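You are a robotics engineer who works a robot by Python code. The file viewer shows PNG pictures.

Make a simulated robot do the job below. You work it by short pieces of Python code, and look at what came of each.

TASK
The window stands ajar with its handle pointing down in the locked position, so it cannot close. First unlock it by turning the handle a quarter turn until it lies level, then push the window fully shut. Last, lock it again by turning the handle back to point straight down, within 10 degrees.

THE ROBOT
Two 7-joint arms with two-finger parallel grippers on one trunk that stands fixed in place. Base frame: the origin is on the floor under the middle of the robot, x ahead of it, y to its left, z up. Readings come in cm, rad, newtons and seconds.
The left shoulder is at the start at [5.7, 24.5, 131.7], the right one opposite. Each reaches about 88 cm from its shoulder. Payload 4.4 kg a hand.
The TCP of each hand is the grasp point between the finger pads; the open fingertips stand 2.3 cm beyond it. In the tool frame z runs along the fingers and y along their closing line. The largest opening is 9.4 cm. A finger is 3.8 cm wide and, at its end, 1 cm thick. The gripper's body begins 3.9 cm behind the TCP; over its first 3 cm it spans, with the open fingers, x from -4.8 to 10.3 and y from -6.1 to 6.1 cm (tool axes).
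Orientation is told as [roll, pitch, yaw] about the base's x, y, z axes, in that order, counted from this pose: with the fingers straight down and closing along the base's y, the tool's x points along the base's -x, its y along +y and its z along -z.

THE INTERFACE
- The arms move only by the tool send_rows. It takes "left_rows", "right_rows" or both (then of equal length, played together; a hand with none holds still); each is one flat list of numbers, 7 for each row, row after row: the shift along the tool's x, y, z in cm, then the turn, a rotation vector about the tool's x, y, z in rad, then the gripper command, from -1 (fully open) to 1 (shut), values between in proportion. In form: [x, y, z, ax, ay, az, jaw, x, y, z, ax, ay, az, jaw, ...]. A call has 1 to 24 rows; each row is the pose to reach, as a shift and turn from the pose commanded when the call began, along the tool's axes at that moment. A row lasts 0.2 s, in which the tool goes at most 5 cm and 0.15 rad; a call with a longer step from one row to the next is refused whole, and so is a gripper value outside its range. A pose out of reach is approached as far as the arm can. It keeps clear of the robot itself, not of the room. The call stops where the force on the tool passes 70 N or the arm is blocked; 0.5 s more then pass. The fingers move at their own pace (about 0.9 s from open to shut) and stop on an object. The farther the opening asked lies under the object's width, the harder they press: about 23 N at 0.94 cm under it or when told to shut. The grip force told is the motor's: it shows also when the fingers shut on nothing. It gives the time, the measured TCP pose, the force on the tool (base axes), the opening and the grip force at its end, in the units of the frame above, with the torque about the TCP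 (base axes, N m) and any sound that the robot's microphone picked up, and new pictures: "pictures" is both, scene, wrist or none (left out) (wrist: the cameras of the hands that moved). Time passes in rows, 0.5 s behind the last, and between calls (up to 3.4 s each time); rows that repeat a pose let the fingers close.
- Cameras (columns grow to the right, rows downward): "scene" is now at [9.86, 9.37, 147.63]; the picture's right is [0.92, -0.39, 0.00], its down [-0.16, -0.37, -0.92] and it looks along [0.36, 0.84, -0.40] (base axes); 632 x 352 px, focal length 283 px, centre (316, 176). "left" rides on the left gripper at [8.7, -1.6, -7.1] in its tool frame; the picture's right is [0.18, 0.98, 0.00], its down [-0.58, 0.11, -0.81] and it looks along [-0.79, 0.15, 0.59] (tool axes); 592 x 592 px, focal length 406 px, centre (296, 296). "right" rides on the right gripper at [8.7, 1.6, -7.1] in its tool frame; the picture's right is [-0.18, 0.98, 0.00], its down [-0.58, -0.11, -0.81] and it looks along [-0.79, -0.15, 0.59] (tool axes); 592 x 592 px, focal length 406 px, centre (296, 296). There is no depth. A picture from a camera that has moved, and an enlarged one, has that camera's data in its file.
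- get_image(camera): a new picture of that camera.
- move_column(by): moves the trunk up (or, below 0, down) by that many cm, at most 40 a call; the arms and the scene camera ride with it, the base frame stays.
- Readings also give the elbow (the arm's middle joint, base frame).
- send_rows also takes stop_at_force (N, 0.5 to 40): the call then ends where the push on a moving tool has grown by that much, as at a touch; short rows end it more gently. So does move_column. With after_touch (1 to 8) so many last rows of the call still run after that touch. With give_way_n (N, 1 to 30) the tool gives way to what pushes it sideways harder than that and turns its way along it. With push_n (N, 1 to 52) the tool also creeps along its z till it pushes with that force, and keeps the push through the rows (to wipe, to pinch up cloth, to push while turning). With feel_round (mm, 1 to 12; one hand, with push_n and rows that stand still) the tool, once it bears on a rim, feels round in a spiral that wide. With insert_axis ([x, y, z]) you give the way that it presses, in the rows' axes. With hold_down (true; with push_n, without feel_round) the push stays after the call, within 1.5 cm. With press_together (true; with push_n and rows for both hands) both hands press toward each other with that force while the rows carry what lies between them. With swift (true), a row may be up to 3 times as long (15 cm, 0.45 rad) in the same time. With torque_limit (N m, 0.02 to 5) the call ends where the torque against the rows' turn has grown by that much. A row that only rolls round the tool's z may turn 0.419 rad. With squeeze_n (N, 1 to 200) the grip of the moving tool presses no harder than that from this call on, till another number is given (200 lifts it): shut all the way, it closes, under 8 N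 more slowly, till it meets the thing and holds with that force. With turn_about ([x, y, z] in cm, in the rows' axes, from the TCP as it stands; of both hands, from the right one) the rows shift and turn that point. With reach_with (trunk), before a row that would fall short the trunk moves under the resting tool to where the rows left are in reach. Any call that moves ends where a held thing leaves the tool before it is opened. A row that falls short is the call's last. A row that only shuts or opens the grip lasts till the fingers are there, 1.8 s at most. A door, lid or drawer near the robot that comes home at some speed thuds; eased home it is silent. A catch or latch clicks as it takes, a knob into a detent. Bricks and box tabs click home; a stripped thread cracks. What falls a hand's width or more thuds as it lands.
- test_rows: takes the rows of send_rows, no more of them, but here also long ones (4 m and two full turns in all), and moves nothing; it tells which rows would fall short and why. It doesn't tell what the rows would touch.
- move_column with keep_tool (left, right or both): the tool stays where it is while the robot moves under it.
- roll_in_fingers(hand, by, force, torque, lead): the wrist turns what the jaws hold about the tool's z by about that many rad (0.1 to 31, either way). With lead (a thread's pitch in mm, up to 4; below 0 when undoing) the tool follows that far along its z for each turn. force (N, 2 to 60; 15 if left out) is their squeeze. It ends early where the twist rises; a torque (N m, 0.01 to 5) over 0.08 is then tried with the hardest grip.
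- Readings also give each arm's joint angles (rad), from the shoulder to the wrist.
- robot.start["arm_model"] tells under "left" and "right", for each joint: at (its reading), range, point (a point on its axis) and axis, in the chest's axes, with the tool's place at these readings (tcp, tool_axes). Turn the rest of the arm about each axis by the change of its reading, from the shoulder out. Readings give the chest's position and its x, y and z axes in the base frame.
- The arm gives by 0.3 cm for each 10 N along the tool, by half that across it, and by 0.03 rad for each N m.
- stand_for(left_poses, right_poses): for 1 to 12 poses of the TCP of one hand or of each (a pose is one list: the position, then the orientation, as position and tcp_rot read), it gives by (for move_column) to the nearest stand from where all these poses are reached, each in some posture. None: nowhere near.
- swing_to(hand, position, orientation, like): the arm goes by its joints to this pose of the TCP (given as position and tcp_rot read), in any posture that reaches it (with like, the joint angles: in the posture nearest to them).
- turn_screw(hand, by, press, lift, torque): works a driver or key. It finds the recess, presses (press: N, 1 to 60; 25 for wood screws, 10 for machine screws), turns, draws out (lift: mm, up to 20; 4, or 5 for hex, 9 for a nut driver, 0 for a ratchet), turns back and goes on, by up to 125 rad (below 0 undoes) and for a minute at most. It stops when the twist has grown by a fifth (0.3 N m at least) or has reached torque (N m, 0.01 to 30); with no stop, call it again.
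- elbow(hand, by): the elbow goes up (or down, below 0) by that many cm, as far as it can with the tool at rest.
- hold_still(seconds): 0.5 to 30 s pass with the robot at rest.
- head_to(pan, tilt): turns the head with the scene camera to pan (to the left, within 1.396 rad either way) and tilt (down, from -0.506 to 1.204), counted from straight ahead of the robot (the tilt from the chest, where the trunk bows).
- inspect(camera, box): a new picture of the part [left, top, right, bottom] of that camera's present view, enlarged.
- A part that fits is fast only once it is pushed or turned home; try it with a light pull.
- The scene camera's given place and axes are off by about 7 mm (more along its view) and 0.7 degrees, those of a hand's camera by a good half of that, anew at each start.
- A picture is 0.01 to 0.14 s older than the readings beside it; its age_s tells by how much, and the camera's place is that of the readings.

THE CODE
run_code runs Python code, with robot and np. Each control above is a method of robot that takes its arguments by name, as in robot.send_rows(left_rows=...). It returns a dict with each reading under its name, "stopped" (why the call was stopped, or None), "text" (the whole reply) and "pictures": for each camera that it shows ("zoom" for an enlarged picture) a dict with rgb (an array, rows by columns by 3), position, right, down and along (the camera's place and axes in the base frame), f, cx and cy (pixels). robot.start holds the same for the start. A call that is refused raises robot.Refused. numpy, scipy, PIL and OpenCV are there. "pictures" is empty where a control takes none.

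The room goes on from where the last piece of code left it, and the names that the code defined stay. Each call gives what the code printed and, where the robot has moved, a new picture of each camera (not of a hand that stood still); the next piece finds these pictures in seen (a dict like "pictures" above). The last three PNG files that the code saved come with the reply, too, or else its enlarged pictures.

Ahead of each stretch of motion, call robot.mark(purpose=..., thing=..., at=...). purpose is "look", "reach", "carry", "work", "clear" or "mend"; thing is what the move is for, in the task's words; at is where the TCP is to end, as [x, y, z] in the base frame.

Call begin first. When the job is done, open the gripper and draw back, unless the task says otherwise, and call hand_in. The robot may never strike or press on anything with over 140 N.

Request:
begin()

```text
The code runs in /workdir/runs/start0.
clock: 0.0
left_position: [30.99, 33.83, 157.69]
left_tcp_rot: [-0.002, 0.001, -0.001]
left_wrist_force: [0.0, 0.5, -0.1]
left_wrist_torque: [0.0, -0.01, -0.03]
left_finger_gap: 9.4
left_gripper_force: 0.1
left_joint angles: [0.25, 2.347, 0.473, 1.789, -0.576, 1.934, -2.543]
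left_elbow: [4.07, 49.96, 159.46]
right_position: [38.24, 6.89, 159.54]
right_tcp_rot: [0.002, -0.001, -0.001]
right_wrist_force: [0.5, 0.0, -0.3]
right_wrist_torque: [-0.01, 0.02, 0.01]
right_finger_gap: 9.4
right_gripper_force: 0.1
right_joint angles: [2.318, 0.625, -1.175, 1.377, -0.806, 1.911, -1.665]
right_elbow: [32.83, -24.88, 162.16]
trunk travel left (down, up): [-32.4, 6.4]
chest position: [3.18, 0.18, 131.62]
chest axes: [[1.0, -0.0002, -0.0077], [0.0002, 1.0, 0.0], [0.0077, 0.0, 1.0]]
head pan, tilt: [1.173, 0.414]
at 0 s; pictures: scene, right, left
```

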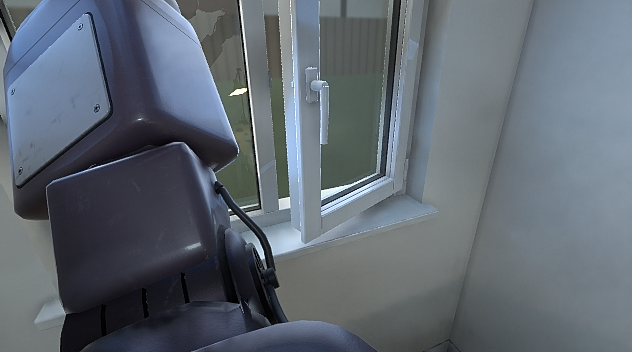

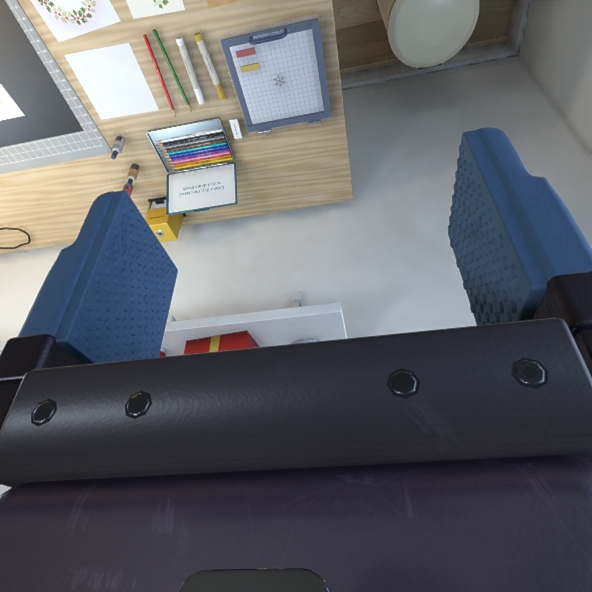

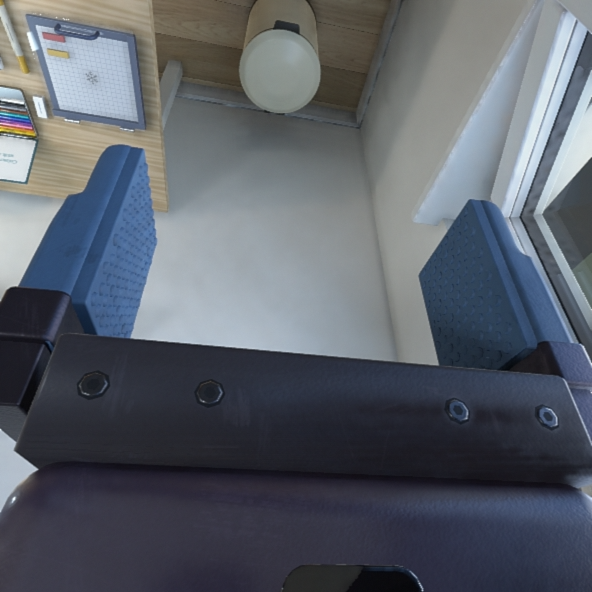

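```python
from PIL import Image
s=robot.start
print(s.keys())
for k,v in s['pictures'].items():
    print(k,{a:b for a,b in v.items() if a!='rgb'})
print(s['arm_model'])
z=robot.inspect(camera='scene',box=[270,50,370,160])
Image.fromarray(z['pictures']['zoom']['rgb']).save('z1.png')
print({a:b for a,b in z['pictures']['zoom'].items() if a!='rgb'},z['pictures']['zoom']['rgb'].shape)
z2=robot.inspect(camera='scene',box=[210,0,470,270])
Image.fromarray(z2['pictures']['zoom']['rgb']).save('z2.png')
print({a:b for a,b in z2['pictures']['zoom'].items() if a!='rgb'},z2['pictures']['zoom']['rgb'].shape)
```

```text
dict_keys(['stopped', 'text', 'clock', 'left_position', 'left_tcp_rot', 'left_wrist_force', 'left_wrist_torque', 'left_finger_gap', 'left_gripper_force', 'left_joint angles', 'left_elbow', 'right_position', 'right_tcp_rot', 'right_wrist_force', 'right_wrist_torque', 'right_finger_gap', 'right_gripper_force', 'right_joint angles', 'right_elbow', 'trunk travel left (down, up)', 'chest position', 'chest axes', 'head pan, tilt', 'pictures', 'arm_model'])
scene {'position': array([  9.86,   9.37, 147.63]), 'right': array([ 0.9216, -0.3881,  0.    ]), 'down': array([-0.1561, -0.3706, -0.9156]), 'along': array([ 0.3554,  0.8438, -0.4022]), 'f': 282.6, 'cx': 316.0, 'cy': 176.0, 'age_s': 0.105}
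right {'position': array([ 29.55,   8.47, 166.61]), 'right': array([1.863e-01, 9.825e-01, 3.000e-04]), 'down': array([ 0.5814, -0.1105,  0.8061]), 'along': array([ 0.792 , -0.15  , -0.5918]), 'f': 406.5, 'cx': 296.0, 'cy': 296.0, 'age_s': 0.098}
left {'position': array([ 22.12,  32.25, 164.87]), 'right': array([-0.1849,  0.9828, -0.0019]), 'down': array([0.5806, 0.1108, 0.8067]), 'along': array([ 0.7929,  0.148 , -0.591 ]), 'f': 406.5, 'cx': 296.0, 'cy': 296.0, 'age_s': 0.109}
{'left': {'at': [0.24906, 2.34764, 0.47316, 1.78826, -0.57544, 1.934, -2.54312], 'range': [[-1.15192, 2.96706], [-0.40143, 2.56563], [-2.56563, 2.56563], [0.03491, 2.51327], [-2.86234, 2.86234], [-2.00713, 2.00713], [-3.00197, 3.00197]], 'point': [[2.0, 17.08, 0.0], [2.54, 24.46, 0.06], [1.27, 32.51, 7.79], [0.72, 50.11, 27.46], [9.4, 46.25, 33.95], [27.48, 33.88, 42.45], [27.53, 33.87, 36.95]], 'axis': [[0.0, -0.9553, -0.2955], [0.9692, -0.0728, 0.2354], [0.1131, -0.7173, -0.6875], [0.6365, 0.5836, -0.5042], [-0.7694, 0.5264, -0.3619], [0.5635, 0.8261, 0.0037], [-0.008, 0.0009, 1.0]], 'slides': [False, False, False, False, False, False, False], 'tcp': [27.61, 33.86, 26.25], 'tool_axes': [[-1.0, 0.0001, -0.008], [0.0001, 1.0, -0.0009], [0.008, -0.0009, -1.0]]}, 'right': {'at': [2.31832, 0.62465, -1.17496, 1.37776, -0.80634, 1.91044, -1.66574], 'range': [[-1.15192, 2.96706], [-0.40143, 2.56563], [-2.56563, 2.56563], [0.03491, 2.51327], [-2.86234, 2.86234], [-2.00713, 2.00713], [-3.00197, 3.00197]], 'point': [[2.0, -17.08, 0.0], [3.6, -23.39, 3.51], [11.41, -24.68, 11.48], [29.48, -24.57, 30.73], [32.64, -15.15, 36.52], [34.7, 6.9, 44.39], [34.75, 6.9, 38.89]], 'axis': [[0.0, -0.9553, 0.2955], [0.6799, -0.2167, -0.7006], [0.695, -0.1143, 0.7098], [-0.7175, -0.1738, 0.6745], [0.0879, 0.9381, 0.3352],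 [-0.9953, 0.0961, -0.0079], [0.0081, 0.0015, -1.0]], 'slides': [False, False, False, False, False, False, False], 'tcp': [34.84, 6.92, 28.2], 'tool_axes': [[-1.0, 0.0013, -0.0081], [0.0013, 1.0, 0.0015], [0.0081, 0.0015, -1.0]]}}
{'position': array([  9.86,   9.37, 147.63]), 'right': array([ 0.9216, -0.3881,  0.    ]), 'down': array([-0.1561, -0.3706, -0.9156]), 'along': array([ 0.3554,  0.8438, -0.4022]), 'f': 904.5, 'cx': 303.2, 'cy': 403.2, 'age_s': 0.105} (352, 632, 3)
{'position': array([  9.86,   9.37, 147.63]), 'right': array([ 0.9216, -0.3881,  0.    ]), 'down': array([-0.1561, -0.3706, -0.9156]), 'along': array([ 0.3554,  0.8438, -0.4022]), 'f': 368.5, 'cx': 284.7, 'cy': 229.5, 'age_s': 0.105} (352, 632, 3)
at 0 s; pictures: z1.png, z2.png
```

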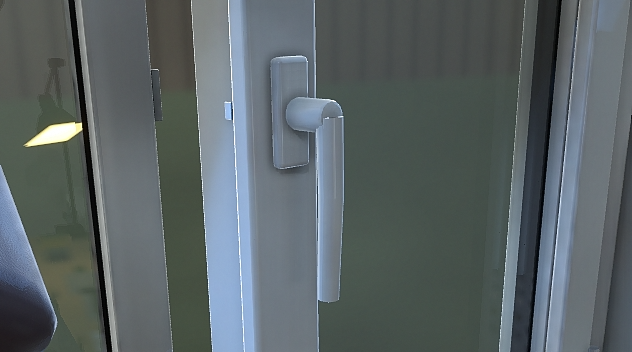

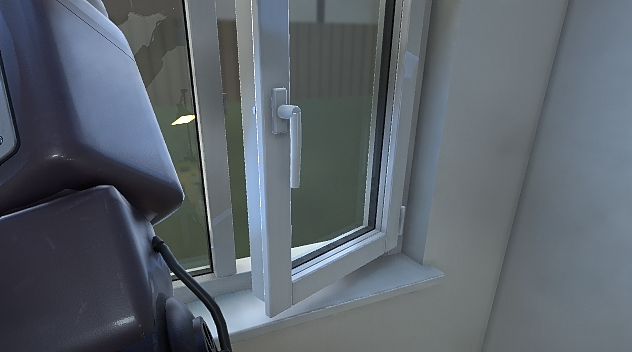

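```python
def zoom(cam,box,name=None,up=1):
    z=robot.inspect(camera=cam,box=box)['pictures']['zoom']
    if name:
        im=Image.fromarray(z['rgb'])
        if up!=1: im=im.resize((im.width*up,im.height*up),Image.LANCZOS)
        im.save(name)
    return z
def ray(p,u,v):
    d=p['along']+p['right']*(u-p['cx'])/p['f']+p['down']*(v-p['cy'])/p['f']
    return np.array(p['position'],float),d/np.linalg.norm(d)
def tri(*rs):
    A=np.zeros((3,3));b=np.zeros(3)
    for o,d in rs:
        M=np.eye(3)-np.outer(d,d);A+=M;b+=M@o
    x=np.linalg.solve(A,b)
    return x,[float(np.linalg.norm(np.cross(x-o,d))) for o,d in rs]
def proj(p,X):
    d=np.array(X,float)-p['position']
    return np.array([p['cx']+p['f']*(d@p['right'])/(d@p['along']),p['cy']+p['f']*(d@p['down'])/(d@p['along'])])
def onplane(r,n,c):
    o,d=r;n=np.array(n,float);return o+d*(c-n@o)/(n@d)
S0=s['pictures']['scene'];L0=s['pictures']['left'];R0=s['pictures']['right']
za=zoom('scene',[350,150,460,235],'za.png',2)
zb=zoom('left',[392,0,592,260],'zb.png',2)
zc=zoom('scene',[220,160,400,265],'zc.png',2)
```

```text
at 0 s; pictures: za.png, zb.png, zc.png
```

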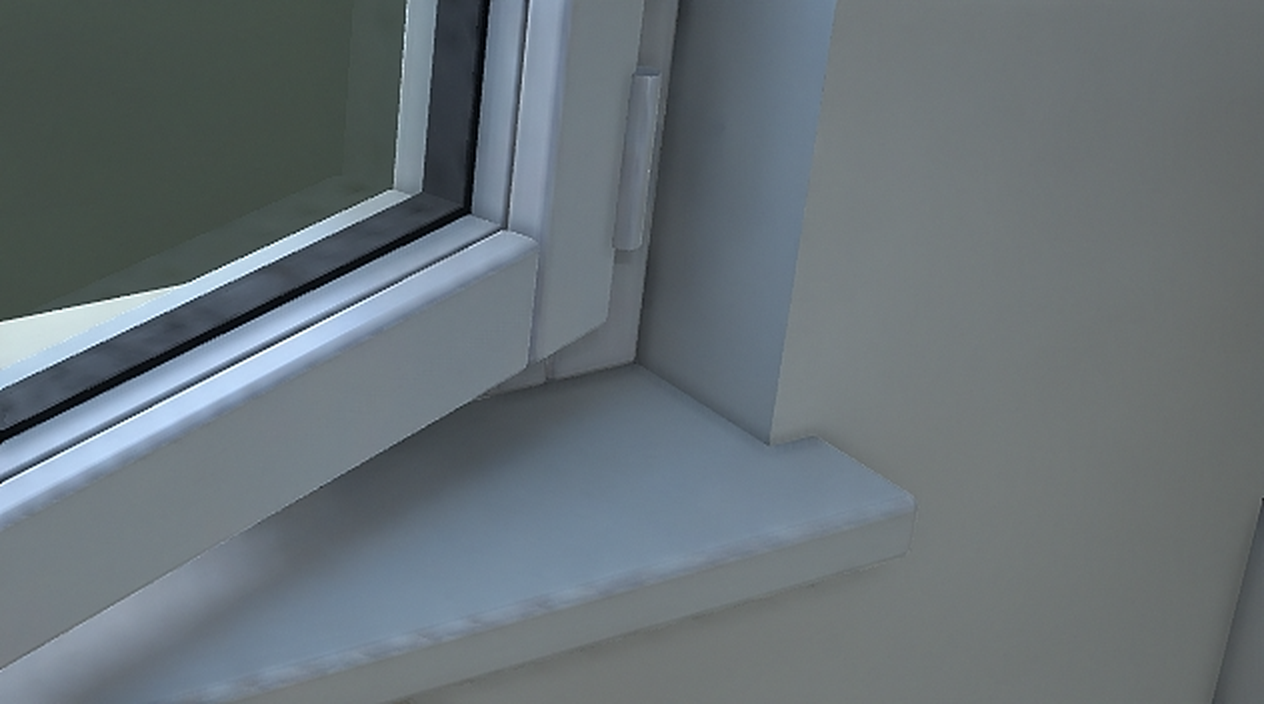

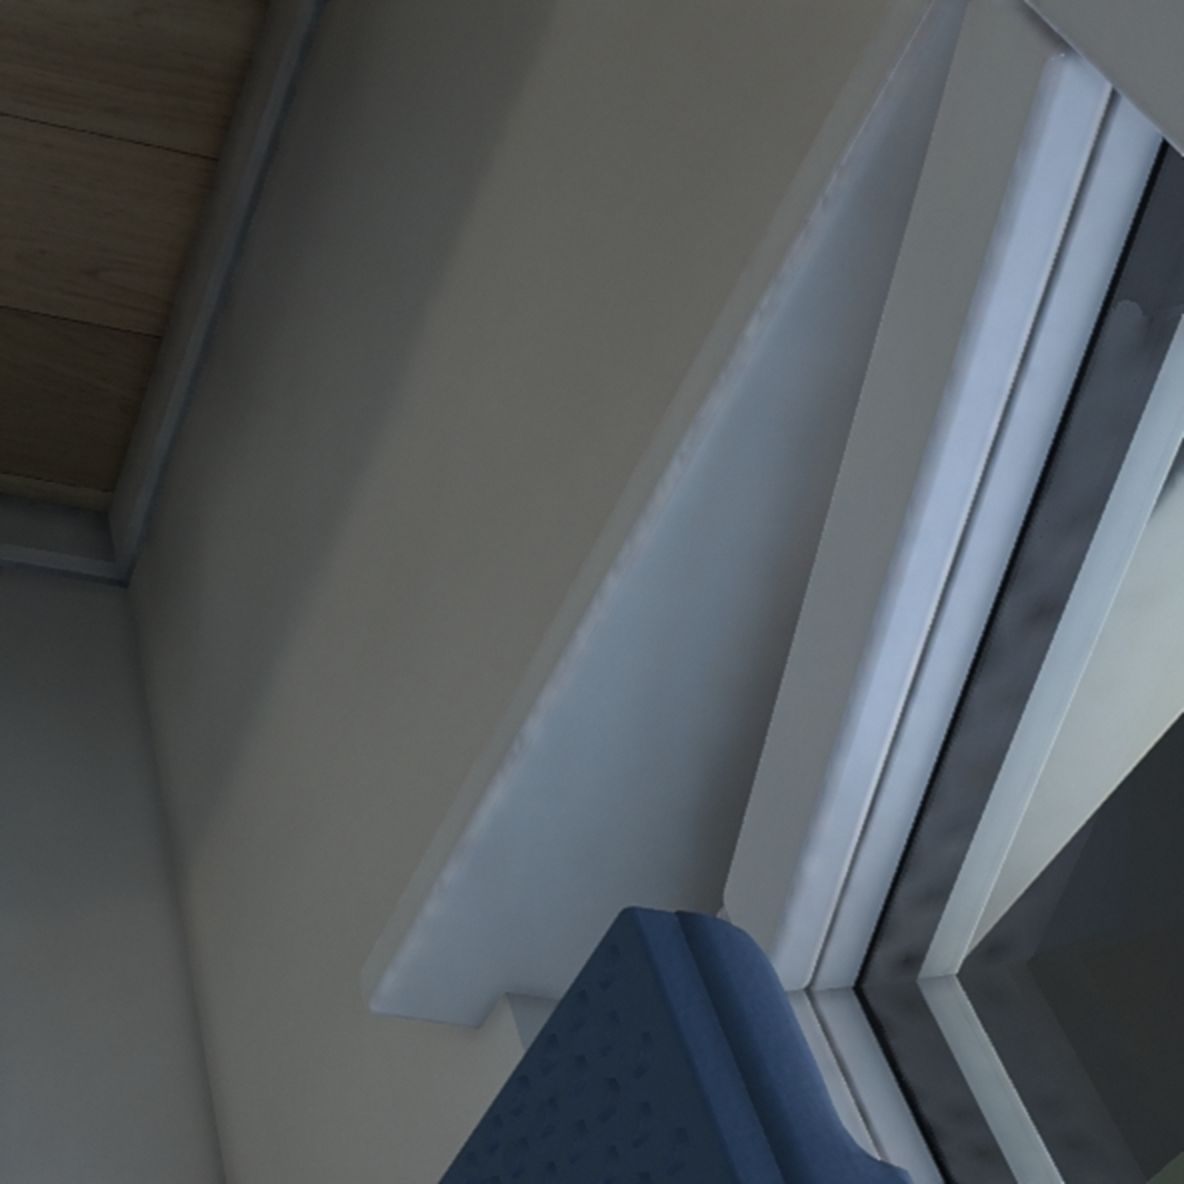

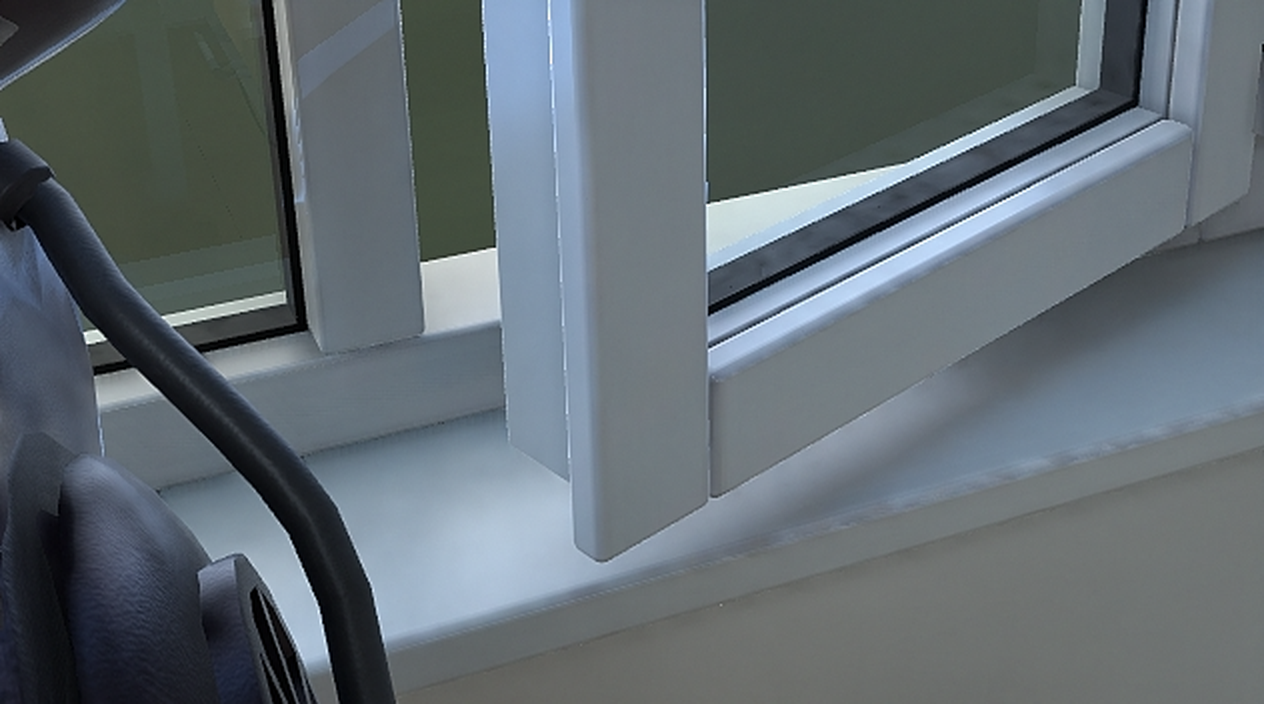

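```python
np.set_printoptions(precision=2,suppress=True)
def r2(p,u,v): return ray(p,u/2,v/2)
P={}
for n,a,b in [('sill front',(za,914,497),(zb,372,1010)),('sill wall',(za,818,436),(zb,478,1027)),('reveal',(za,769,445),(zb,506,993)),
  ('gasket',(za,469,210),(zb,858,988)),('bead',(za,505,229),(zb,808,989)),('outer',(za,394,189),(zb,958,974)),('outer2',(za,420,194),(zb,920,978)),
  ('bead near',(zc,708,347),(zb,1113,90)),('rail near',(zc,716,378),(zb,1050,58)),('rail far bottom',(za,528,366),(zb,724,900))]:
    x,e=tri(r2(*a),r2(*b));P[n]=x;print(n,x,np.round(e,2))
```

```text
sill front [78.34 68.39 99.75] [0.42 0.42]
sill wall [78.53 73.91 99.65] [0.44 0.44]
reveal [76.34 74.31 99.5 ] [0.42 0.42]
gasket [ 65.69  82.02 108.93] [0.45 0.45]
bead [ 66.31  80.31 108.66] [0.42 0.42]
outer [ 64.55  85.77 108.6 ] [0.48 0.48]
outer2 [ 64.67  84.03 109.03] [0.45 0.45]
bead near [ 35.9   68.9  108.78] [0.53 0.53]
rail near [ 35.51  66.95 108.53] [0.41 0.41]
rail far bottom [ 66.73  78.48 103.17] [0.47 0.47]
at 0 s; pictures: none, as the robot has not moved
```

```python
Z=[0,0,1]
for n,r,h in [('sill front',r2(za,914,497),99.7),('sill front2',r2(zc,385,645),99.7),('frame corner',r2(za,637,362),99.7),('frame2',r2(zc,160,488),99.7),('frame3',r2(zc,500,408),99.7),('sill left',ray(S0,34,321),99.7),
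   ('sash bot near',r2(zc,603,562),103.2),('sash bot near back',r2(zc,575,545),103.2),('stile',r2(zc,708,501),103.2),('stile2',r2(za,530,366),103.2),('sash bot far',r2(za,607,320),103.2),
   ('bead1',r2(zc,708,347),108.7),('bead2',r2(za,505,229),108.7)]:
    print(n,onplane(r,Z,h))
zh=zoom('scene',[285,58,355,152],'zh.png',2)
zi=zoom('scene',[280,60,350,110],'zi.png',2)
```

```text
sill front [78.89 68.33 99.7 ]
sill front2 [22.27 67.1  99.7 ]
frame corner [76.38 82.12 99.7 ]
frame2 [15.99 80.85 99.7 ]
frame3 [31.47 81.17 99.7 ]
sill left [-25.56  66.59  99.7 ]
sash bot near [ 30.17  64.31 103.2 ]
sash bot near back [ 29.56  65.7  103.2 ]
stile [ 35.38  66.32 103.2 ]
stile2 [ 67.23  78.23 103.2 ]
sash bot far [ 72.91  80.48 103.2 ]
bead1 [ 36.39  68.7  108.7 ]
bead2 [ 66.67  80.11 108.7 ]
at 0 s; pictures: zh.png, zi.png
```

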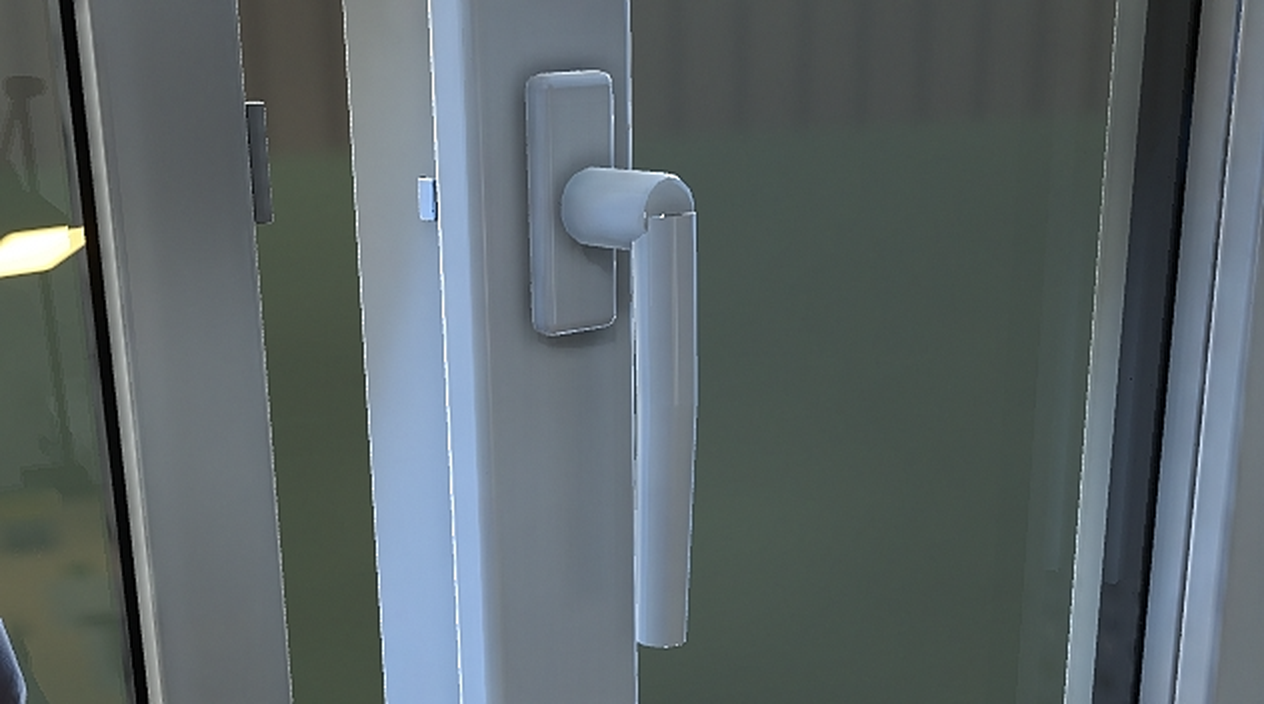

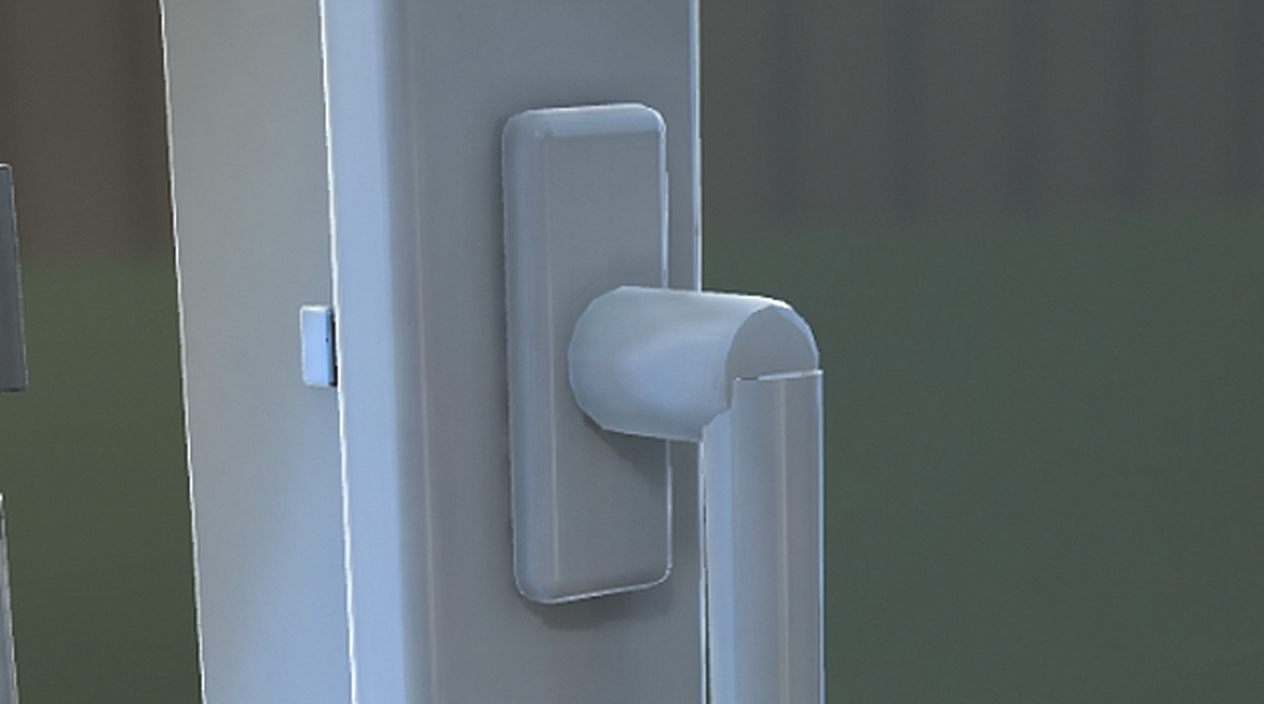

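```python
from scipy.spatial.transform import Rotation as Rot
a0=np.radians(20.6)
t=np.array([np.cos(a0),np.sin(a0),0]);n=np.array([np.sin(a0),-np.cos(a0),0])
F=np.array([35.38,66.32,0])
base=onplane(r2(zi,617,359),n,n@F+1.0);print('neck base',base,(base-F)@t)
for nm,r in [('neck end',r2(zi,773,376)),('lever end',r2(zh,668,643))]:
    x=onplane(r,t,t@base);print(nm,x,(x-F)@n)
for nm,r in [('plate tl',r2(zi,535,110)),('plate br',r2(zi,670,580))]:
    x=onplane(r,n,n@F+1);print(nm,x,(x-F)@t)
for nm,r in [('hinge top',r2(za,646,72)),('hinge bot',r2(za,626,248))]:
    for off in (0,0.5,1):
        x=onplane(r,n,n@F+off);print(nm,x,(x-F)@t)
print('strike',onplane(r2(zh,258,160),[0,1,0],81))
```

```text
neck base [ 32.49  64.17 141.44] -3.462590453884788
neck end [ 33.6   61.23 141.45] 4.139047444831456
lever end [ 33.65  61.09 129.99] 4.285250427200932
plate tl [ 31.07  63.63 144.81] -4.984570800490487
plate br [ 33.48  64.54 138.24] -2.4052188532427623
hinge top [ 73.25  80.55 114.42] 40.452260791350525
hinge top [ 72.53  79.75 114.8 ] 39.500550220629286
hinge top [ 71.82  78.95 115.17] 38.548839649908054
hinge bot [ 73.58  80.68 106.39] 40.81113440977699
hinge bot [ 72.86  79.87 106.85] 39.85537605060656
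hinge bot [ 72.14  79.07 107.32] 38.89961769143612
strike [ 27.81  81.   141.45]
at 0 s; pictures: none, as the robot has not moved
```

```python
RD=np.diag([-1.,1,-1])
def Rof(rpy): return Rot.from_euler('xyz',rpy).as_matrix()@RD
def rpy(R): return Rot.from_matrix(R@RD.T).as_euler('xyz')
def pose(r): return np.array(r['left_position'],float),Rof(r['left_tcp_rot'])
def rows_of(cur,poses,jaw):
    p0,R0_=cur;out=[]
    jaw=np.broadcast_to(jaw,len(poses))
    for (p,R),j in zip(poses,jaw):
        out+=list(R0_.T@(p-p0))+list(Rot.from_matrix(R0_.T@R).as_rotvec())+[float(j)]
    return [float(x) for x in out]
Zv=np.array([0,0,1.])
H=np.array([73.0,80.0,0]);PIV=np.array([33.55,61.35,141.45])
def gpose(close,turn,back=0,rad=6.0,flip=False):
    Rc=Rot.from_rotvec(-Zv*close).as_matrix()
    Rg=np.column_stack([Zv,t,-n]) if not flip else np.column_stack([-Zv,-t,-n])
    Rt=Rot.from_rotvec(n*turn).as_matrix()
    p=PIV+Rt@(-Zv*rad)+n*back
    return H+Rc@(p-H),Rc@Rt@Rg
cur=pose(s)
c=np.radians(19.5)
for flip in (False,True):
    seq=[gpose(0,0,12,flip=flip),gpose(0,0,flip=flip),gpose(0,.8,flip=flip),gpose(0,1.57,flip=flip),gpose(c,1.57,flip=flip),gpose(c,.8,flip=flip),gpose(c,0,flip=flip),gpose(c,0,12,flip=flip)]
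    print([p for p,_ in seq])
    r=robot.test_rows(left_rows=rows_of(cur,seq,-1));print(r)
```

```text
[array([ 37.77,  50.12, 135.45]), array([ 33.55,  61.35, 135.45]), array([ 37.58,  62.86, 137.27]), array([ 39.17,  63.46, 141.45]), array([ 35.59,  75.7 , 141.45]), array([ 33.89,  75.67, 137.27]), array([ 29.59,  75.59, 135.45]), array([ 29.82,  63.59, 135.45])]
{'stopped': None, 'text': 'left hand would fall short: row 1, 2, 3, 4, 7, 8 (row 1: joint 6, 7 at its end (1 is at the shoulder); short by 21.0 cm and 1.396 rad; another posture of the arm reaches the last pose; with reach_with the robot looks for a place from which the rows are in reach)', 'left hand would fall short': 'row 1, 2, 3, 4, 7, 8 (row 1: joint 6, 7 at its end (1 is at the shoulder); short by 21.0 cm and 1.396 rad; another posture of the arm reaches the last pose; with reach_with the robot looks for a place from which the rows are in reach)', 'pictures': {}}
[array([ 37.77,  50.12, 135.45]), array([ 33.55,  61.35, 135.45]), array([ 37.58,  62.86, 137.27]), array([ 39.17,  63.46, 141.45]), array([ 35.59,  75.7 , 141.45]), array([ 33.89,  75.67, 137.27]), array([ 29.59,  75.59, 135.45]), array([ 29.82,  63.59, 135.45])]
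{'stopped': None, 'text': 'left hand would fall short: row 1, 2, 4, 5, 6, 7, 8 (row 1: joint 2, 6 at its end (1 is at the shoulder); short by 3.3 cm and 0.262 rad; another posture of the arm reaches the last pose; with reach_with the robot looks for a place from which the rows are in reach)', 'left hand would fall short': 'row 1, 2, 4, 5, 6, 7, 8 (row 1: joint 2, 6 at its end (1 is at the shoulder); short by 3.3 cm and 0.262 rad; another posture of the arm reaches the last pose; with reach_with the robot looks for a place from which the rows are in reach)', 'pictures': {}}
at 0 s; pictures: scene
```

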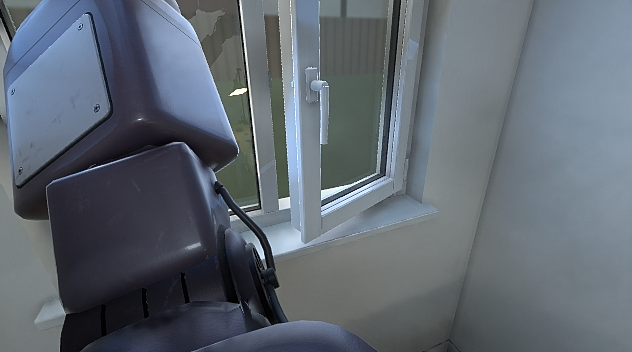

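```python
from scipy.optimize import least_squares
AM=s['arm_model']['left']
q_at=np.array(AM['at']);LIM=np.array(AM['range']);PT=np.array(AM['point']);AX=np.array(AM['axis']);AX/=np.linalg.norm(AX,axis=1)[:,None]
CP=np.array(s['chest position']);CR=np.array(s['chest axes']).T
TA=np.array(AM['tool_axes']).T
def rod(a,th):
    K=np.array([[0,-a[2],a[1]],[a[2],0,-a[0]],[-a[1],a[0],0]]);return np.eye(3)+np.sin(th)*K+(1-np.cos(th))*K@K
def fk(q,dz=0):
    R=CR.copy();p=CP+np.array([0,0,dz]);pts=[]
    for i in range(7):
        pts.append(R@PT[i]+p)
        Ri=rod(AX[i],q[i]-q_at[i]);p=p+R@(PT[i]-Ri@PT[i]);R=R@Ri
    return R@np.array(AM['tcp'])+p,R@TA,np.array(pts)
print(fk(q_at),cur)
CR=CR.T;print(fk(q_at))
```

```text
(array([ 31.  ,  34.03, 157.66]), array([[-1.,  0.,  0.],
       [ 0.,  1., -0.],
       [-0., -0., -1.]]), array([[  5.18,  17.26, 131.6 ],
       [  5.73,  24.64, 131.66],
       [  4.52,  32.69, 139.4 ],
       [  4.12,  50.29, 159.07],
       [ 12.85,  46.43, 165.5 ],
       [ 30.99,  34.05, 173.86],
       [ 31.  ,  34.04, 168.36]])) (array([ 30.99,  33.83, 157.69]), array([[-1.,  0., -0.],
       [ 0.,  1., -0.],
       [ 0., -0., -1.]]))
(array([ 30.58,  34.05, 158.08]), array([[-1.  , -0.  ,  0.02],
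       [-0.  ,  1.  , -0.  ],
       [-0.02, -0.  , -1.  ]]), array([[  5.18,  17.26, 131.64],
       [  5.71,  24.64, 131.7 ],
       [  4.38,  32.69, 139.42],
       [  3.68,  50.29, 159.09],
       [ 12.31,  46.43, 165.64],
       [ 30.33,  34.07, 174.28],
       [ 30.42,  34.06, 168.78]]))
at 0 s; pictures: none, as the robot has not moved
```

```python
CR=np.array(s['chest axes']).T
def ik(p,R,q0,dz=0,w=0.05):
    def f(q):
        a,B,_=fk(q,dz)
        return np.r_[(a-p),Rot.from_matrix(B@R.T).as_rotvec()*30,w*(q-q0)]
    r=least_squares(f,np.clip(q0,LIM[:,0]+.03,LIM[:,1]-.03),bounds=(LIM[:,0]+.02,LIM[:,1]-.02),max_nfev=60)
    return r.x,np.linalg.norm(r.fun[:6])
rng=np.random.default_rng(0)
for flip in (False,True):
    print('flip',flip)
    sol=[]
    for i in range(50):
        q,e=ik(*gpose(0,0,flip=flip),rng.uniform(LIM[:,0],LIM[:,1]))
        if e<.1: sol.append(q)
    sol.sort(key=lambda q:np.linalg.norm(q-q_at))
    for q in sol: print(q,fk(q)[2][3],round(np.linalg.norm(q-q_at),2),round(min((q-LIM[:,0]).min(),(LIM[:,1]-q).min()),2))
```

```text
flip False
[ 0.98 -0.02  1.1   2.18 -1.63 -0.84 -2.87] [ 37.95  21.18 111.42] 3.95 0.13
[ 1.12 -0.08  1.25  2.18 -1.7  -0.68 -2.85] [ 39.79  18.01 115.2 ] 3.95 0.15
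[ 1.14 -0.09  1.26  2.18 -1.71 -0.66 -2.84] [ 39.98  17.67 115.68] 3.95 0.16
[ 0.94 -0.    1.06  2.18 -1.6  -0.89 -2.87] [ 37.29  22.3  110.36] 3.95 0.13
[ 1.37 -0.13  1.51  2.19 -1.9  -0.42 -2.73] [ 41.97  14.   122.77] 4.0 0.27
[ 1.41 -0.13  1.54  2.19 -1.94 -0.39 -2.7 ] [ 42.17  13.61 123.84] 4.01 0.27
[ 1.57 -0.12  1.71  2.18 -2.27 -0.24 -2.43] [ 42.8   12.23 129.23] 4.14 0.28
[ 0.33  0.74  0.43  2.15 -1.14 -1.92 -2.67] [ 19.18  50.01 107.4 ] 4.23 0.09
[0.44 0.53 0.54 2.16 1.87 1.69 0.38] [ 23.67  43.6  104.54] 4.25 0.32
[0.54 0.38 0.65 2.16 1.78 1.49 0.33] [ 27.32  38.15 103.85] 4.26 0.35
[ 0.3   0.8   0.4   2.15 -1.09 -1.99 -2.64] [ 17.96  51.7  108.61] 4.26 0.02
[0.66 0.23 0.77 2.17 1.7  1.29 0.29] [ 30.99  32.49 104.64] 4.3 0.35
[0.3  0.8  0.4  2.15 2.05 1.99 0.5 ] [ 17.95  51.68 108.6 ] 4.32 0.02
[0.83 0.07 0.95 2.17 1.6  1.03 0.27] [ 35.23  25.7  107.72] 4.4 0.34
[0.87 0.05 0.98 2.18 1.58 0.99 0.27] [ 35.92  24.56 108.5 ] 4.42 0.34
[-0.32  2.55 -0.2   2.11  1.18 -1.87 -0.65] [ 14.94  46.8  160.19] 4.7 0.02
[-0.32  2.55 -0.2   2.11  1.18 -1.87 -0.65] [ 14.94  46.8  160.19] 4.7 0.02
[-0.28  2.43 -0.16  2.11  1.1  -1.99 -0.71] [ 13.23  49.94 158.08] 4.73 0.02
[ 1.35 -0.13  1.48  2.19  1.27  0.45  0.39] [ 41.8   14.32 121.93] 4.76 0.27
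[ 1.48 -0.13  1.62  2.19  1.08  0.32  0.53] [ 42.51  12.88 126.23] 4.89 0.27
[ 1.61 -0.12  1.75  2.18  0.71  0.21  0.86] [ 42.88  11.99 130.75] 5.09 0.29
[ 1.91 -0.01  2.06  2.18  2.2  -0.27 -0.73] [ 42.23  12.22 141.87] 5.18 0.33
[-0.28  2.43 -0.16  2.11 -2.04  1.99  2.44] [ 13.22  49.93 158.1 ] 5.27 0.02
[-0.28  2.43 -0.16  2.11 -2.04  1.99  2.44] [ 13.22  49.93 158.1 ] 5.27 0.02
[-0.28  2.43 -0.16  2.11 -2.04  1.99  2.44] [ 13.22  49.93 158.1 ] 5.27 0.02
[ 2.09  0.11  2.25  2.17  1.84 -0.48 -0.45] [ 40.55  14.3  149.06] 5.27 0.32
[-0.3   2.48 -0.18  2.11 -2.    1.94  2.46] [ 13.89  48.68 159.01] 5.28 0.07
[ 1.78 -0.07  1.93  2.18  2.84 -0.17 -1.32] [ 42.8   11.69 136.7 ] 5.3 0.02
[-0.32  2.55 -0.2   2.11 -1.96  1.87  2.49] [ 14.93  46.8  160.2 ] 5.31 0.02
[-0.32  2.55 -0.2   2.11 -1.96  1.87  2.49] [ 14.93  46.8  160.2 ] 5.31 0.02
[ 1.72 -0.09  1.86  2.18  0.14  0.16  1.4 ] [ 42.9   11.69 134.41] 5.42 0.31
[ 2.3   0.33  2.46  2.16  1.63 -0.81 -0.36] [ 36.5   19.83 157.84] 5.43 0.1
[ 2.38  0.45  2.55  2.16  1.56 -0.96 -0.36] [ 34.15  23.15 160.89] 5.51 0.02
[ 1.75 -0.08  1.9   2.18 -0.12  0.16  1.65] [ 42.85  11.67 135.76] 5.59 0.32
[ 1.77 -0.07  1.92  2.18 -0.26  0.17  1.78] [ 42.81  11.68 136.48] 5.69 0.33
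[ 1.79 -0.07  1.93  2.18 -0.35  0.17  1.87] [ 42.78  11.7  137.01] 5.75 0.33
[ 1.84 -0.05  1.98  2.18 -0.64  0.2   2.14] [ 42.61  11.82 138.89] 5.97 0.33
[ 1.86 -0.04  2.01  2.18 -0.76  0.22  2.24] [ 42.51  11.92 139.85] 6.06 0.33
[ 2.38  0.45  2.55  2.16 -1.58  0.96  2.78] [ 34.14  23.15 160.89] 6.55 0.02
flip True
[-0.28  2.44 -0.16  2.11 -2.04  1.98 -0.7 ] [ 13.28  49.79 158.21] 2.51 0.02
[-0.29  2.45 -0.17  2.11 -2.02  1.97 -0.7 ] [ 13.49  49.4  158.5 ] 2.52 0.04
[-0.31  2.51 -0.19  2.11 -1.98  1.91 -0.67] [ 14.42  47.7  159.66] 2.53 0.05
[-0.32  2.55 -0.2   2.11 -1.96  1.87 -0.65] [ 14.92  46.8  160.2 ] 2.53 0.02
[-0.32  2.55 -0.2   2.11 -1.96  1.87 -0.65] [ 14.92  46.8  160.2 ] 2.53 0.02
[-0.32  2.55 -0.2   2.11 -1.96  1.87 -0.65] [ 14.92  46.8  160.2 ] 2.53 0.02
[-0.32  2.55 -0.2   2.11 -1.96  1.87 -0.65] [ 14.92  46.8  160.2 ] 2.53 0.02
[-0.32  2.55 -0.2   2.11 -1.96  1.87 -0.65] [ 14.92  46.8  160.2 ] 2.53 0.02
[ 0.3   0.8   0.4   2.15  2.05  1.99 -2.64] [ 17.96  51.69 108.6 ] 3.07 0.02
[ 0.3   0.8   0.4   2.15  2.05  1.99 -2.64] [ 17.96  51.69 108.6 ] 3.07 0.02
[ 0.99 -0.03  1.11  2.18  1.51  0.83 -2.87] [ 38.08  20.96 111.64] 3.53 0.13
[ 1.11 -0.08  1.23  2.18  1.45  0.69 -2.85] [ 39.65  18.24 114.88] 3.62 0.15
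[ 1.39 -0.13  1.52  2.19  1.22  0.41 -2.72] [ 42.07  13.81 123.27] 3.78 0.27
[ 1.88 -0.03  2.03  2.18 -0.85  0.24 -0.82] [ 42.39  12.03 140.75] 4.1 0.33
[ 2.    0.05  2.16  2.18 -1.16  0.37 -0.55] [ 41.5   13.07 145.58] 4.26 0.34
[ 2.11  0.12  2.26  2.17 -1.32  0.5  -0.44] [ 40.31  14.6  149.8 ] 4.33 0.3
[ 1.01 -0.03  1.13  2.18 -1.64 -0.81  0.27] [ 38.3   20.59 112.04] 4.84 0.33
[ 1.05 -0.05  1.17  2.18 -1.66 -0.77  0.28] [ 38.84  19.66 113.09] 4.84 0.33
[ 0.83  0.07  0.94  2.17 -1.54 -1.04  0.27] [ 35.18  25.8  107.67] 4.85 0.34
[ 0.79  0.1   0.91  2.17 -1.53 -1.08  0.27] [ 34.46  26.99 106.95] 4.86 0.34
[ 1.17 -0.1   1.3   2.18 -1.73 -0.63  0.31] [ 40.32  17.07 116.61] 4.87 0.31
[ 0.75  0.14  0.86  2.17 -1.5  -1.15  0.28] [ 33.42  28.67 106.08] 4.87 0.34
[ 0.71  0.18  0.82  2.17 -1.48 -1.21  0.28] [ 32.36  30.36 105.36] 4.89 0.34
[ 1.31 -0.12  1.44  2.18 -1.84 -0.48  0.37] [ 41.57  14.78 120.88] 4.92 0.28
[ 1.32 -0.12  1.45  2.19 -1.85 -0.47  0.37] [ 41.63  14.66 121.15] 4.93 0.28
[ 0.5   0.43  0.61  2.16 -1.33 -1.56  0.34] [ 26.05  40.12 103.95] 5.0 0.35
[ 0.45  0.51  0.56  2.16 -1.29 -1.66  0.37] [ 24.16  42.92 104.39] 5.05 0.35
[ 0.45  0.52  0.55  2.16 -1.28 -1.67  0.37] [ 24.02  43.12 104.43] 5.05 0.34
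[ 0.44  0.52  0.55  2.16 -1.28 -1.67  0.37] [ 23.93  43.26 104.46] 5.05 0.33
[ 0.4   0.6   0.5   2.15 -1.23 -1.77  0.4 ] [ 22.1   45.91 105.3 ] 5.1 0.24
[ 0.3   0.8   0.4   2.15 -1.09 -1.99  0.5 ] [ 17.96  51.7  108.62] 5.24 0.02
[ 0.3   0.8   0.4   2.15 -1.09 -1.99  0.5 ] [ 17.96  51.7  108.62] 5.24 0.02
[ 1.69 -0.1   1.84  2.18 -2.84 -0.17  1.25] [ 42.92  11.73 133.53] 5.83 0.02
[-0.32  2.54 -0.2   2.11  1.18 -1.88  2.49] [ 14.83  46.99 160.09] 6.62 0.03
[ 1.78 -0.07  1.92  2.18  2.84 -0.17  1.82] [ 42.8   11.69 136.71] 6.75 0.02
[ 1.78 -0.07  1.93  2.18  2.83 -0.17  1.83] [ 42.8   11.69 136.76] 6.75 0.03
[ 1.81 -0.06  1.96  2.18  2.63 -0.19  2.02] [ 42.7   11.75 137.97] 6.79 0.23
[ 1.83 -0.05  1.98  2.18  2.52 -0.2   2.12] [ 42.63  11.81 138.78] 6.82 0.33
[ 1.91 -0.01  2.06  2.18  2.22 -0.26  2.4 ] [ 42.26  12.17 141.63] 6.93 0.33
[ 1.92 -0.    2.08  2.18  2.16 -0.28  2.44] [ 42.15  12.3  142.34] 6.95 0.34
at 0 s; pictures: none, as the robot has not moved
```

```python
def sash_dist(X):
    a=(X-F)@t;b=(X-F)@n
    da=max(-6-a,a-41,0);db=max(-7-b,b,0);dz=max(103-X[2],0)
    d1=np.linalg.norm([da,db,dz])
    d2=np.linalg.norm([*(X-PIV)[:2],max(130-X[2],X[2]-142.5,0)])-1
    return min(d1,d2)
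def sim(qa,qb,N=12):
    for u in np.linspace(0,1,N+1):
        q=qa+(qb-qa)*u;p,R,pts=fk(q)
        hand=[p+R@np.array(v) for v in [(x,y,z) for x in(-4.8,10.3) for y in(-6.1,6.1) for z in(-3.9,-10)]+[(x,y,2.3) for x in(-2,2) for y in(-5.7,5.7)]]
        fore=[pts[3]+(pts[5]-pts[3])*k for k in np.linspace(0,1,8)]
        print(round(u,2),'tcp',p,'z',R[:,2],'wr',pts[5],'el',pts[3],'hand %.1f fore %.1f'%(min(map(sash_dist,hand)),min(map(sash_dist,fore))))
for q0 in ([0.66,0.23,0.77,2.17,1.7,1.29,0.29],[0.9,-0.1,0.85,2.2,1.6,1.4,0.29]):
  for back in (12,):
    qp,e=ik(*gpose(0,0,back),np.array(q0));print(qp,e)
    sim(q_at,qp)
    q=qp
    for P_ in [gpose(0,0),gpose(0,.8),gpose(0,1.57),gpose(c,1.57),gpose(c,.8),gpose(c,0),gpose(c,0,12)]:
        q,e=ik(*P_,q);print('   ',q,round(e,3),fk(q)[2][3])
```

```text
[0.69 0.06 0.52 2.2  1.41 1.41 0.34] 4.874992825241147e-05
0.0 tcp [ 31.    34.03 157.66] z [ 0. -0. -1.] wr [ 30.99  34.05 173.86] el [  4.12  50.29 159.07] hand 24.2 fore 25.2
0.08 tcp [ 29.73  34.32 156.02] z [-0.07 -0.3  -0.95] wr [ 30.84  39.25 171.41] el [  5.31  54.93 153.9 ] hand 21.2 fore 20.7
0.17 tcp [ 28.23  34.56 155.09] z [-0.18 -0.56 -0.81] wr [ 31.13  43.6  168.21] el [  7.09  58.43 148.06] hand 18.9 fore 16.8
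0.25 tcp [ 26.58  35.18 154.7 ] z [-0.32 -0.73 -0.6 ] wr [ 31.84  46.97 164.48] el [  9.41  60.65 141.81] hand 17.6 fore 13.6
0.33 tcp [ 24.97  36.48 154.55] z [-0.49 -0.79 -0.36] wr [ 32.92  49.32 160.41] el [ 12.18  61.5  135.4 ] hand 15.7 fore 11.2
0.42 tcp [ 23.64  38.55 154.3 ] z [-0.66 -0.74 -0.12] wr [ 34.3   50.61 156.21] el [ 15.28  60.94 129.08] hand 14.0 fore 9.0
0.5 tcp [ 22.87  41.32 153.6 ] z [-0.8  -0.59  0.09] wr [ 35.88  50.85 152.06] el [ 18.55  58.99 123.11] hand 9.4 fore 7.7
0.58 tcp [ 22.91  44.48 152.2 ] z [-0.9  -0.35  0.25] wr [ 37.56  50.08 148.12] el [ 21.83  55.71 117.7 ] hand 6.2 fore 8.3
0.67 tcp [ 23.97  47.61 149.95] z [-0.94 -0.05  0.33] wr [ 39.22  48.4  144.53] el [ 24.92  51.23 113.04] hand 6.3 fore 10.7
0.75 tcp [ 26.11  50.2  146.91] z [-0.9   0.26  0.34] wr [ 40.74  45.91 141.41] el [ 27.63  45.71 109.28] hand 7.6 fore 14.8
0.83 tcp [ 29.29  51.73 143.25] z [-0.79  0.56  0.27] wr [ 42.02  42.74 138.83] el [ 29.79  39.37 106.53] hand 3.5 fore 19.2
0.92 tcp [ 33.29  51.8  139.29] z [-0.6   0.79  0.15] wr [ 42.96  39.03 136.83] el [ 31.23  32.45 104.84] hand 3.8 fore 23.2
1.0 tcp [ 37.77  50.12 135.45] z [-0.35  0.94  0.  ] wr [ 43.47  34.95 135.44] el [ 31.82  25.21 104.23] hand 10.3 fore 27.2
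    [0.65 0.24 0.76 2.17 1.7  1.3  0.29] 0.0 [ 30.75  32.86 104.54]
    [0.74 0.27 0.76 2.02 1.65 1.29 1.15] 0.0 [ 33.41  33.32 107.26]
    [0.85 0.32 0.75 1.95 1.63 1.28 1.88] 0.0 [ 36.18  34.19 110.95]
    [0.78 0.51 1.   1.92 2.29 1.09 1.59] 0.001 [ 33.17  41.69 111.78]
    [0.5  0.59 0.91 1.97 2.39 1.24 1.05] 0.0 [ 24.54  45.83 106.85]
    [0.18 0.73 0.87 2.06 2.56 1.42 0.47] 0.0 [ 13.28  51.13 106.11]
    [0.22 0.64 0.68 2.35 2.39 1.67 0.38] 0.0 [ 15.36  48.23 104.05]
[ 0.76 -0.06  0.62  2.2   1.34  1.26  0.37] 4.201972458351739e-05
0.0 tcp [ 31.    34.03 157.66] z [ 0. -0. -1.] wr [ 30.99  34.05 173.86] el [  4.12  50.29 159.07] hand 24.2 fore 25.2
0.08 tcp [ 29.73  34.24 156.24] z [-0.05 -0.32 -0.95] wr [ 30.48  39.36 171.59] el [  5.33  55.13 153.63] hand 21.2 fore 20.7
0.17 tcp [ 28.17  34.43 155.55] z [-0.14 -0.58 -0.8 ] wr [ 30.48  43.84 168.53] el [  7.24  58.7  147.48] hand 18.9 fore 16.8
0.25 tcp [ 26.4   35.06 155.38] z [-0.28 -0.76 -0.59] wr [ 30.98  47.36 164.88] el [  9.8   60.85 140.93] hand 17.6 fore 13.6
0.33 tcp [ 24.64  36.45 155.4 ] z [-0.45 -0.83 -0.34] wr [ 31.93  49.85 160.85] el [ 12.9   61.47 134.27] hand 16.1 fore 11.1
0.42 tcp [ 23.15  38.69 155.21] z [-0.62 -0.78 -0.09] wr [ 33.27  51.26 156.66] el [ 16.37  60.53 127.8 ] hand 14.4 fore 8.9
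0.5 tcp [ 22.26  41.66 154.47] z [-0.78 -0.61  0.12] wr [ 34.89  51.6  152.49] el [ 20.02  58.07 121.81] hand 9.6 fore 7.5
0.58 tcp [ 22.25  45.   152.93] z [-0.89 -0.36  0.27] wr [ 36.68  50.89 148.5 ] el [ 23.63  54.17 116.52] hand 5.3 fore 8.4
0.67 tcp [ 23.34  48.26 150.48] z [-0.94 -0.06  0.35] wr [ 38.5   49.2  144.86] el [ 26.95  49.   112.14] hand 5.4 fore 11.2
0.75 tcp [ 25.6   50.86 147.21] z [-0.9   0.26  0.34] wr [ 40.22  46.62 141.66] el [ 29.75  42.77 108.8 ] hand 6.4 fore 15.1
0.83 tcp [ 28.95  52.29 143.37] z [-0.79  0.56  0.27] wr [ 41.7   43.29 139.  ] el [ 31.82  35.76 106.6 ] hand 3.3 fore 18.8
0.92 tcp [ 33.14  52.12 139.31] z [-0.6   0.79  0.15] wr [ 42.82  39.35 136.92] el [ 32.96  28.25 105.56] hand 3.4 fore 22.9
1.0 tcp [ 37.77  50.12 135.45] z [-0.35  0.94 -0.  ] wr [ 43.47  34.95 135.44] el [ 33.02  20.56 105.64] hand 10.3 fore 27.2
    [0.74 0.15 0.85 2.17 1.65 1.16 0.28] 0.0 [ 33.16  29.05 105.88]
    [0.81 0.2  0.84 2.03 1.59 1.17 1.14] 0.0 [ 35.22  30.23 108.37]
    [0.9  0.26 0.82 1.95 1.57 1.18 1.88] 0.0 [ 37.58  31.61 111.9 ]
    [0.81 0.49 1.02 1.92 2.28 1.07 1.57] 0.001 [ 33.98  40.91 112.2 ]
    [0.52 0.56 0.93 1.97 2.38 1.21 1.02] 0.0 [ 25.5   45.06 106.91]
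    [0.21 0.71 0.88 2.06 2.55 1.4  0.44] 0.0 [ 14.3   50.46 105.75]
    [0.24 0.61 0.7  2.35 2.38 1.64 0.34] 0.0 [ 16.36  47.23 103.58]
at 0 s; pictures: none, as the robot has not moved
```

```python
def clear(qa,qb,N=24):
    h=f_=99;ey=0;dev=0
    pa=fk(qa)[0];pb=fk(qb)[0];d=(pb-pa)/np.linalg.norm(pb-pa)
    for u in np.linspace(0,1,N+1):
        q=qa+(qb-qa)*u;p,R,pts=fk(q)
        hand=[p+R@np.array(v) for v in [(x,y,z) for x in(-4.8,10.3) for y in(-6.1,6.1) for z in(-3.9,-10)]+[(x,y,2.3) for x in(-2,2) for y in(-5.7,5.7)]]
        fore=[pts[3]+(pts[5]-pts[3])*k for k in np.linspace(0,1,10)]
        h=min(h,min(map(sash_dist,hand)));f_=min(f_,min(map(sash_dist,fore)));ey=max(ey,pts[3][1]);dev=max(dev,np.linalg.norm(np.cross(p-pa,d)))
    return np.array([h,f_,ey,dev])
for back in (14,18):
  for lat in (0,-4,-8):
    for yaw in (0,-.25):
      for q0 in ([0.5,0.2,0.4,2.3,1.6,1.6,0.29],):
        p,R=gpose(0,0,back);p=p+t*lat;R=rod(Zv,yaw)@R
        qp,e=ik(p,R,np.array(q0));print(back,lat,yaw,p,qp,round(e,2),fk(qp)[2][3],clear(q_at,qp))
```

```text
14 0 0 [ 38.48  48.25 135.45] [0.62 0.22 0.34 2.19 1.45 1.65 0.32] 0.0 [ 30.32  31.03 103.68] [ 4.57  7.7  61.52 10.82]
14 0 -0.25 [ 38.48  48.25 135.45] [0.58 0.19 0.34 2.31 1.69 1.57 0.24] 0.0 [ 29.11  30.52 102.61] [ 4.09  8.84 61.55 12.15]
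14 -4 0 [ 34.73  46.84 135.45] [0.58 0.19 0.32 2.31 1.43 1.64 0.23] 0.0 [ 29.18  30.38 102.63] [ 6.54  8.8  61.54  9.99]
14 -4 -0.25 [ 34.73  46.84 135.45] [0.55 0.18 0.31 2.43 1.67 1.59 0.15] 0.0 [ 28.1   30.1  101.77] [ 6.42  9.9  61.57 11.47]
14 -8 0 [ 30.99  45.43 135.45] [0.55 0.17 0.3  2.43 1.41 1.63 0.15] 0.0 [ 28.23  29.65 101.79] [ 8.95  9.83 61.56  9.24]
14 -8 -0.25 [ 30.99  45.43 135.45] [0.47 0.52 0.13 2.49 1.72 1.99 0.14] 1.61 [ 25.2   42.02 104.5 ] [ 8.36 11.05 61.59 10.84]
18 0 0 [ 39.88  44.5  135.45] [0.64 0.17 0.26 2.16 1.36 1.68 0.32] 0.0 [ 31.09  28.76 103.91] [ 6.93  7.41 61.47 10.09]
18 0 -0.25 [ 39.88  44.5  135.45] [0.61 0.14 0.25 2.29 1.58 1.6  0.25] 0.0 [ 29.87  28.08 102.8 ] [ 6.77  8.51 61.5  11.2 ]
18 -4 0 [ 36.14  43.09 135.45] [0.61 0.14 0.23 2.29 1.33 1.67 0.24] 0.0 [ 29.94  27.93 102.84] [ 9.21  8.45 61.5   9.13]
18 -4 -0.25 [ 36.14  43.09 135.45] [0.58 0.12 0.21 2.41 1.55 1.61 0.17] 0.0 [ 28.84  27.41 101.94] [ 8.84  9.39 61.53 10.4 ]
18 -8 0 [ 32.39  41.69 135.45] [0.58 0.11 0.2  2.4  1.29 1.65 0.16] 0.0 [ 28.93  26.96 101.97] [11.61  9.32 61.54  8.16]
18 -8 -0.25 [ 32.39  41.69 135.45] [0.53 0.44 0.02 2.49 1.58 1.99 0.09] 0.84 [ 27.49  38.74 104.27] [11.21 10.71 61.54 10.04]
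at 0 s; pictures: none, as the robot has not moved
```

```python
p,R=gpose(0,0,14);p=p-t*7
qp,e=ik(p,R,np.array([0.58,0.12,0.35,2.4,1.4,1.55,0.17]));print(p,qp,clear(q_at,qp))
robot.mark(purpose='reach',thing='window handle',at=[float(x) for x in gpose(0,0)[0]])
r=robot.swing_to(hand='left',position=[float(x) for x in p],orientation=[float(x) for x in rpy(R)],like=[float(x) for x in qp])
print(r['text']);cmd=(p,R)
```

```text
[ 31.92  45.78 135.45] [0.58 0.11 0.34 2.4  1.39 1.56 0.18] [ 8.32  9.52 61.54  9.51]
solution.py:74: UserWarning: Gimbal lock detected. Setting third angle to zero since it is not possible to uniquely determine all angles.
Traceback (most recent call last):
  File "code11", line 5, in <module>
    r=robot.swing_to(hand='left',position=[float(x) for x in p],orientation=[float(x) for x in rpy(R)],like=[float(x) for x in qp])
Refused: it found no way there; nothing moved
at 0 s; pictures: scene
```

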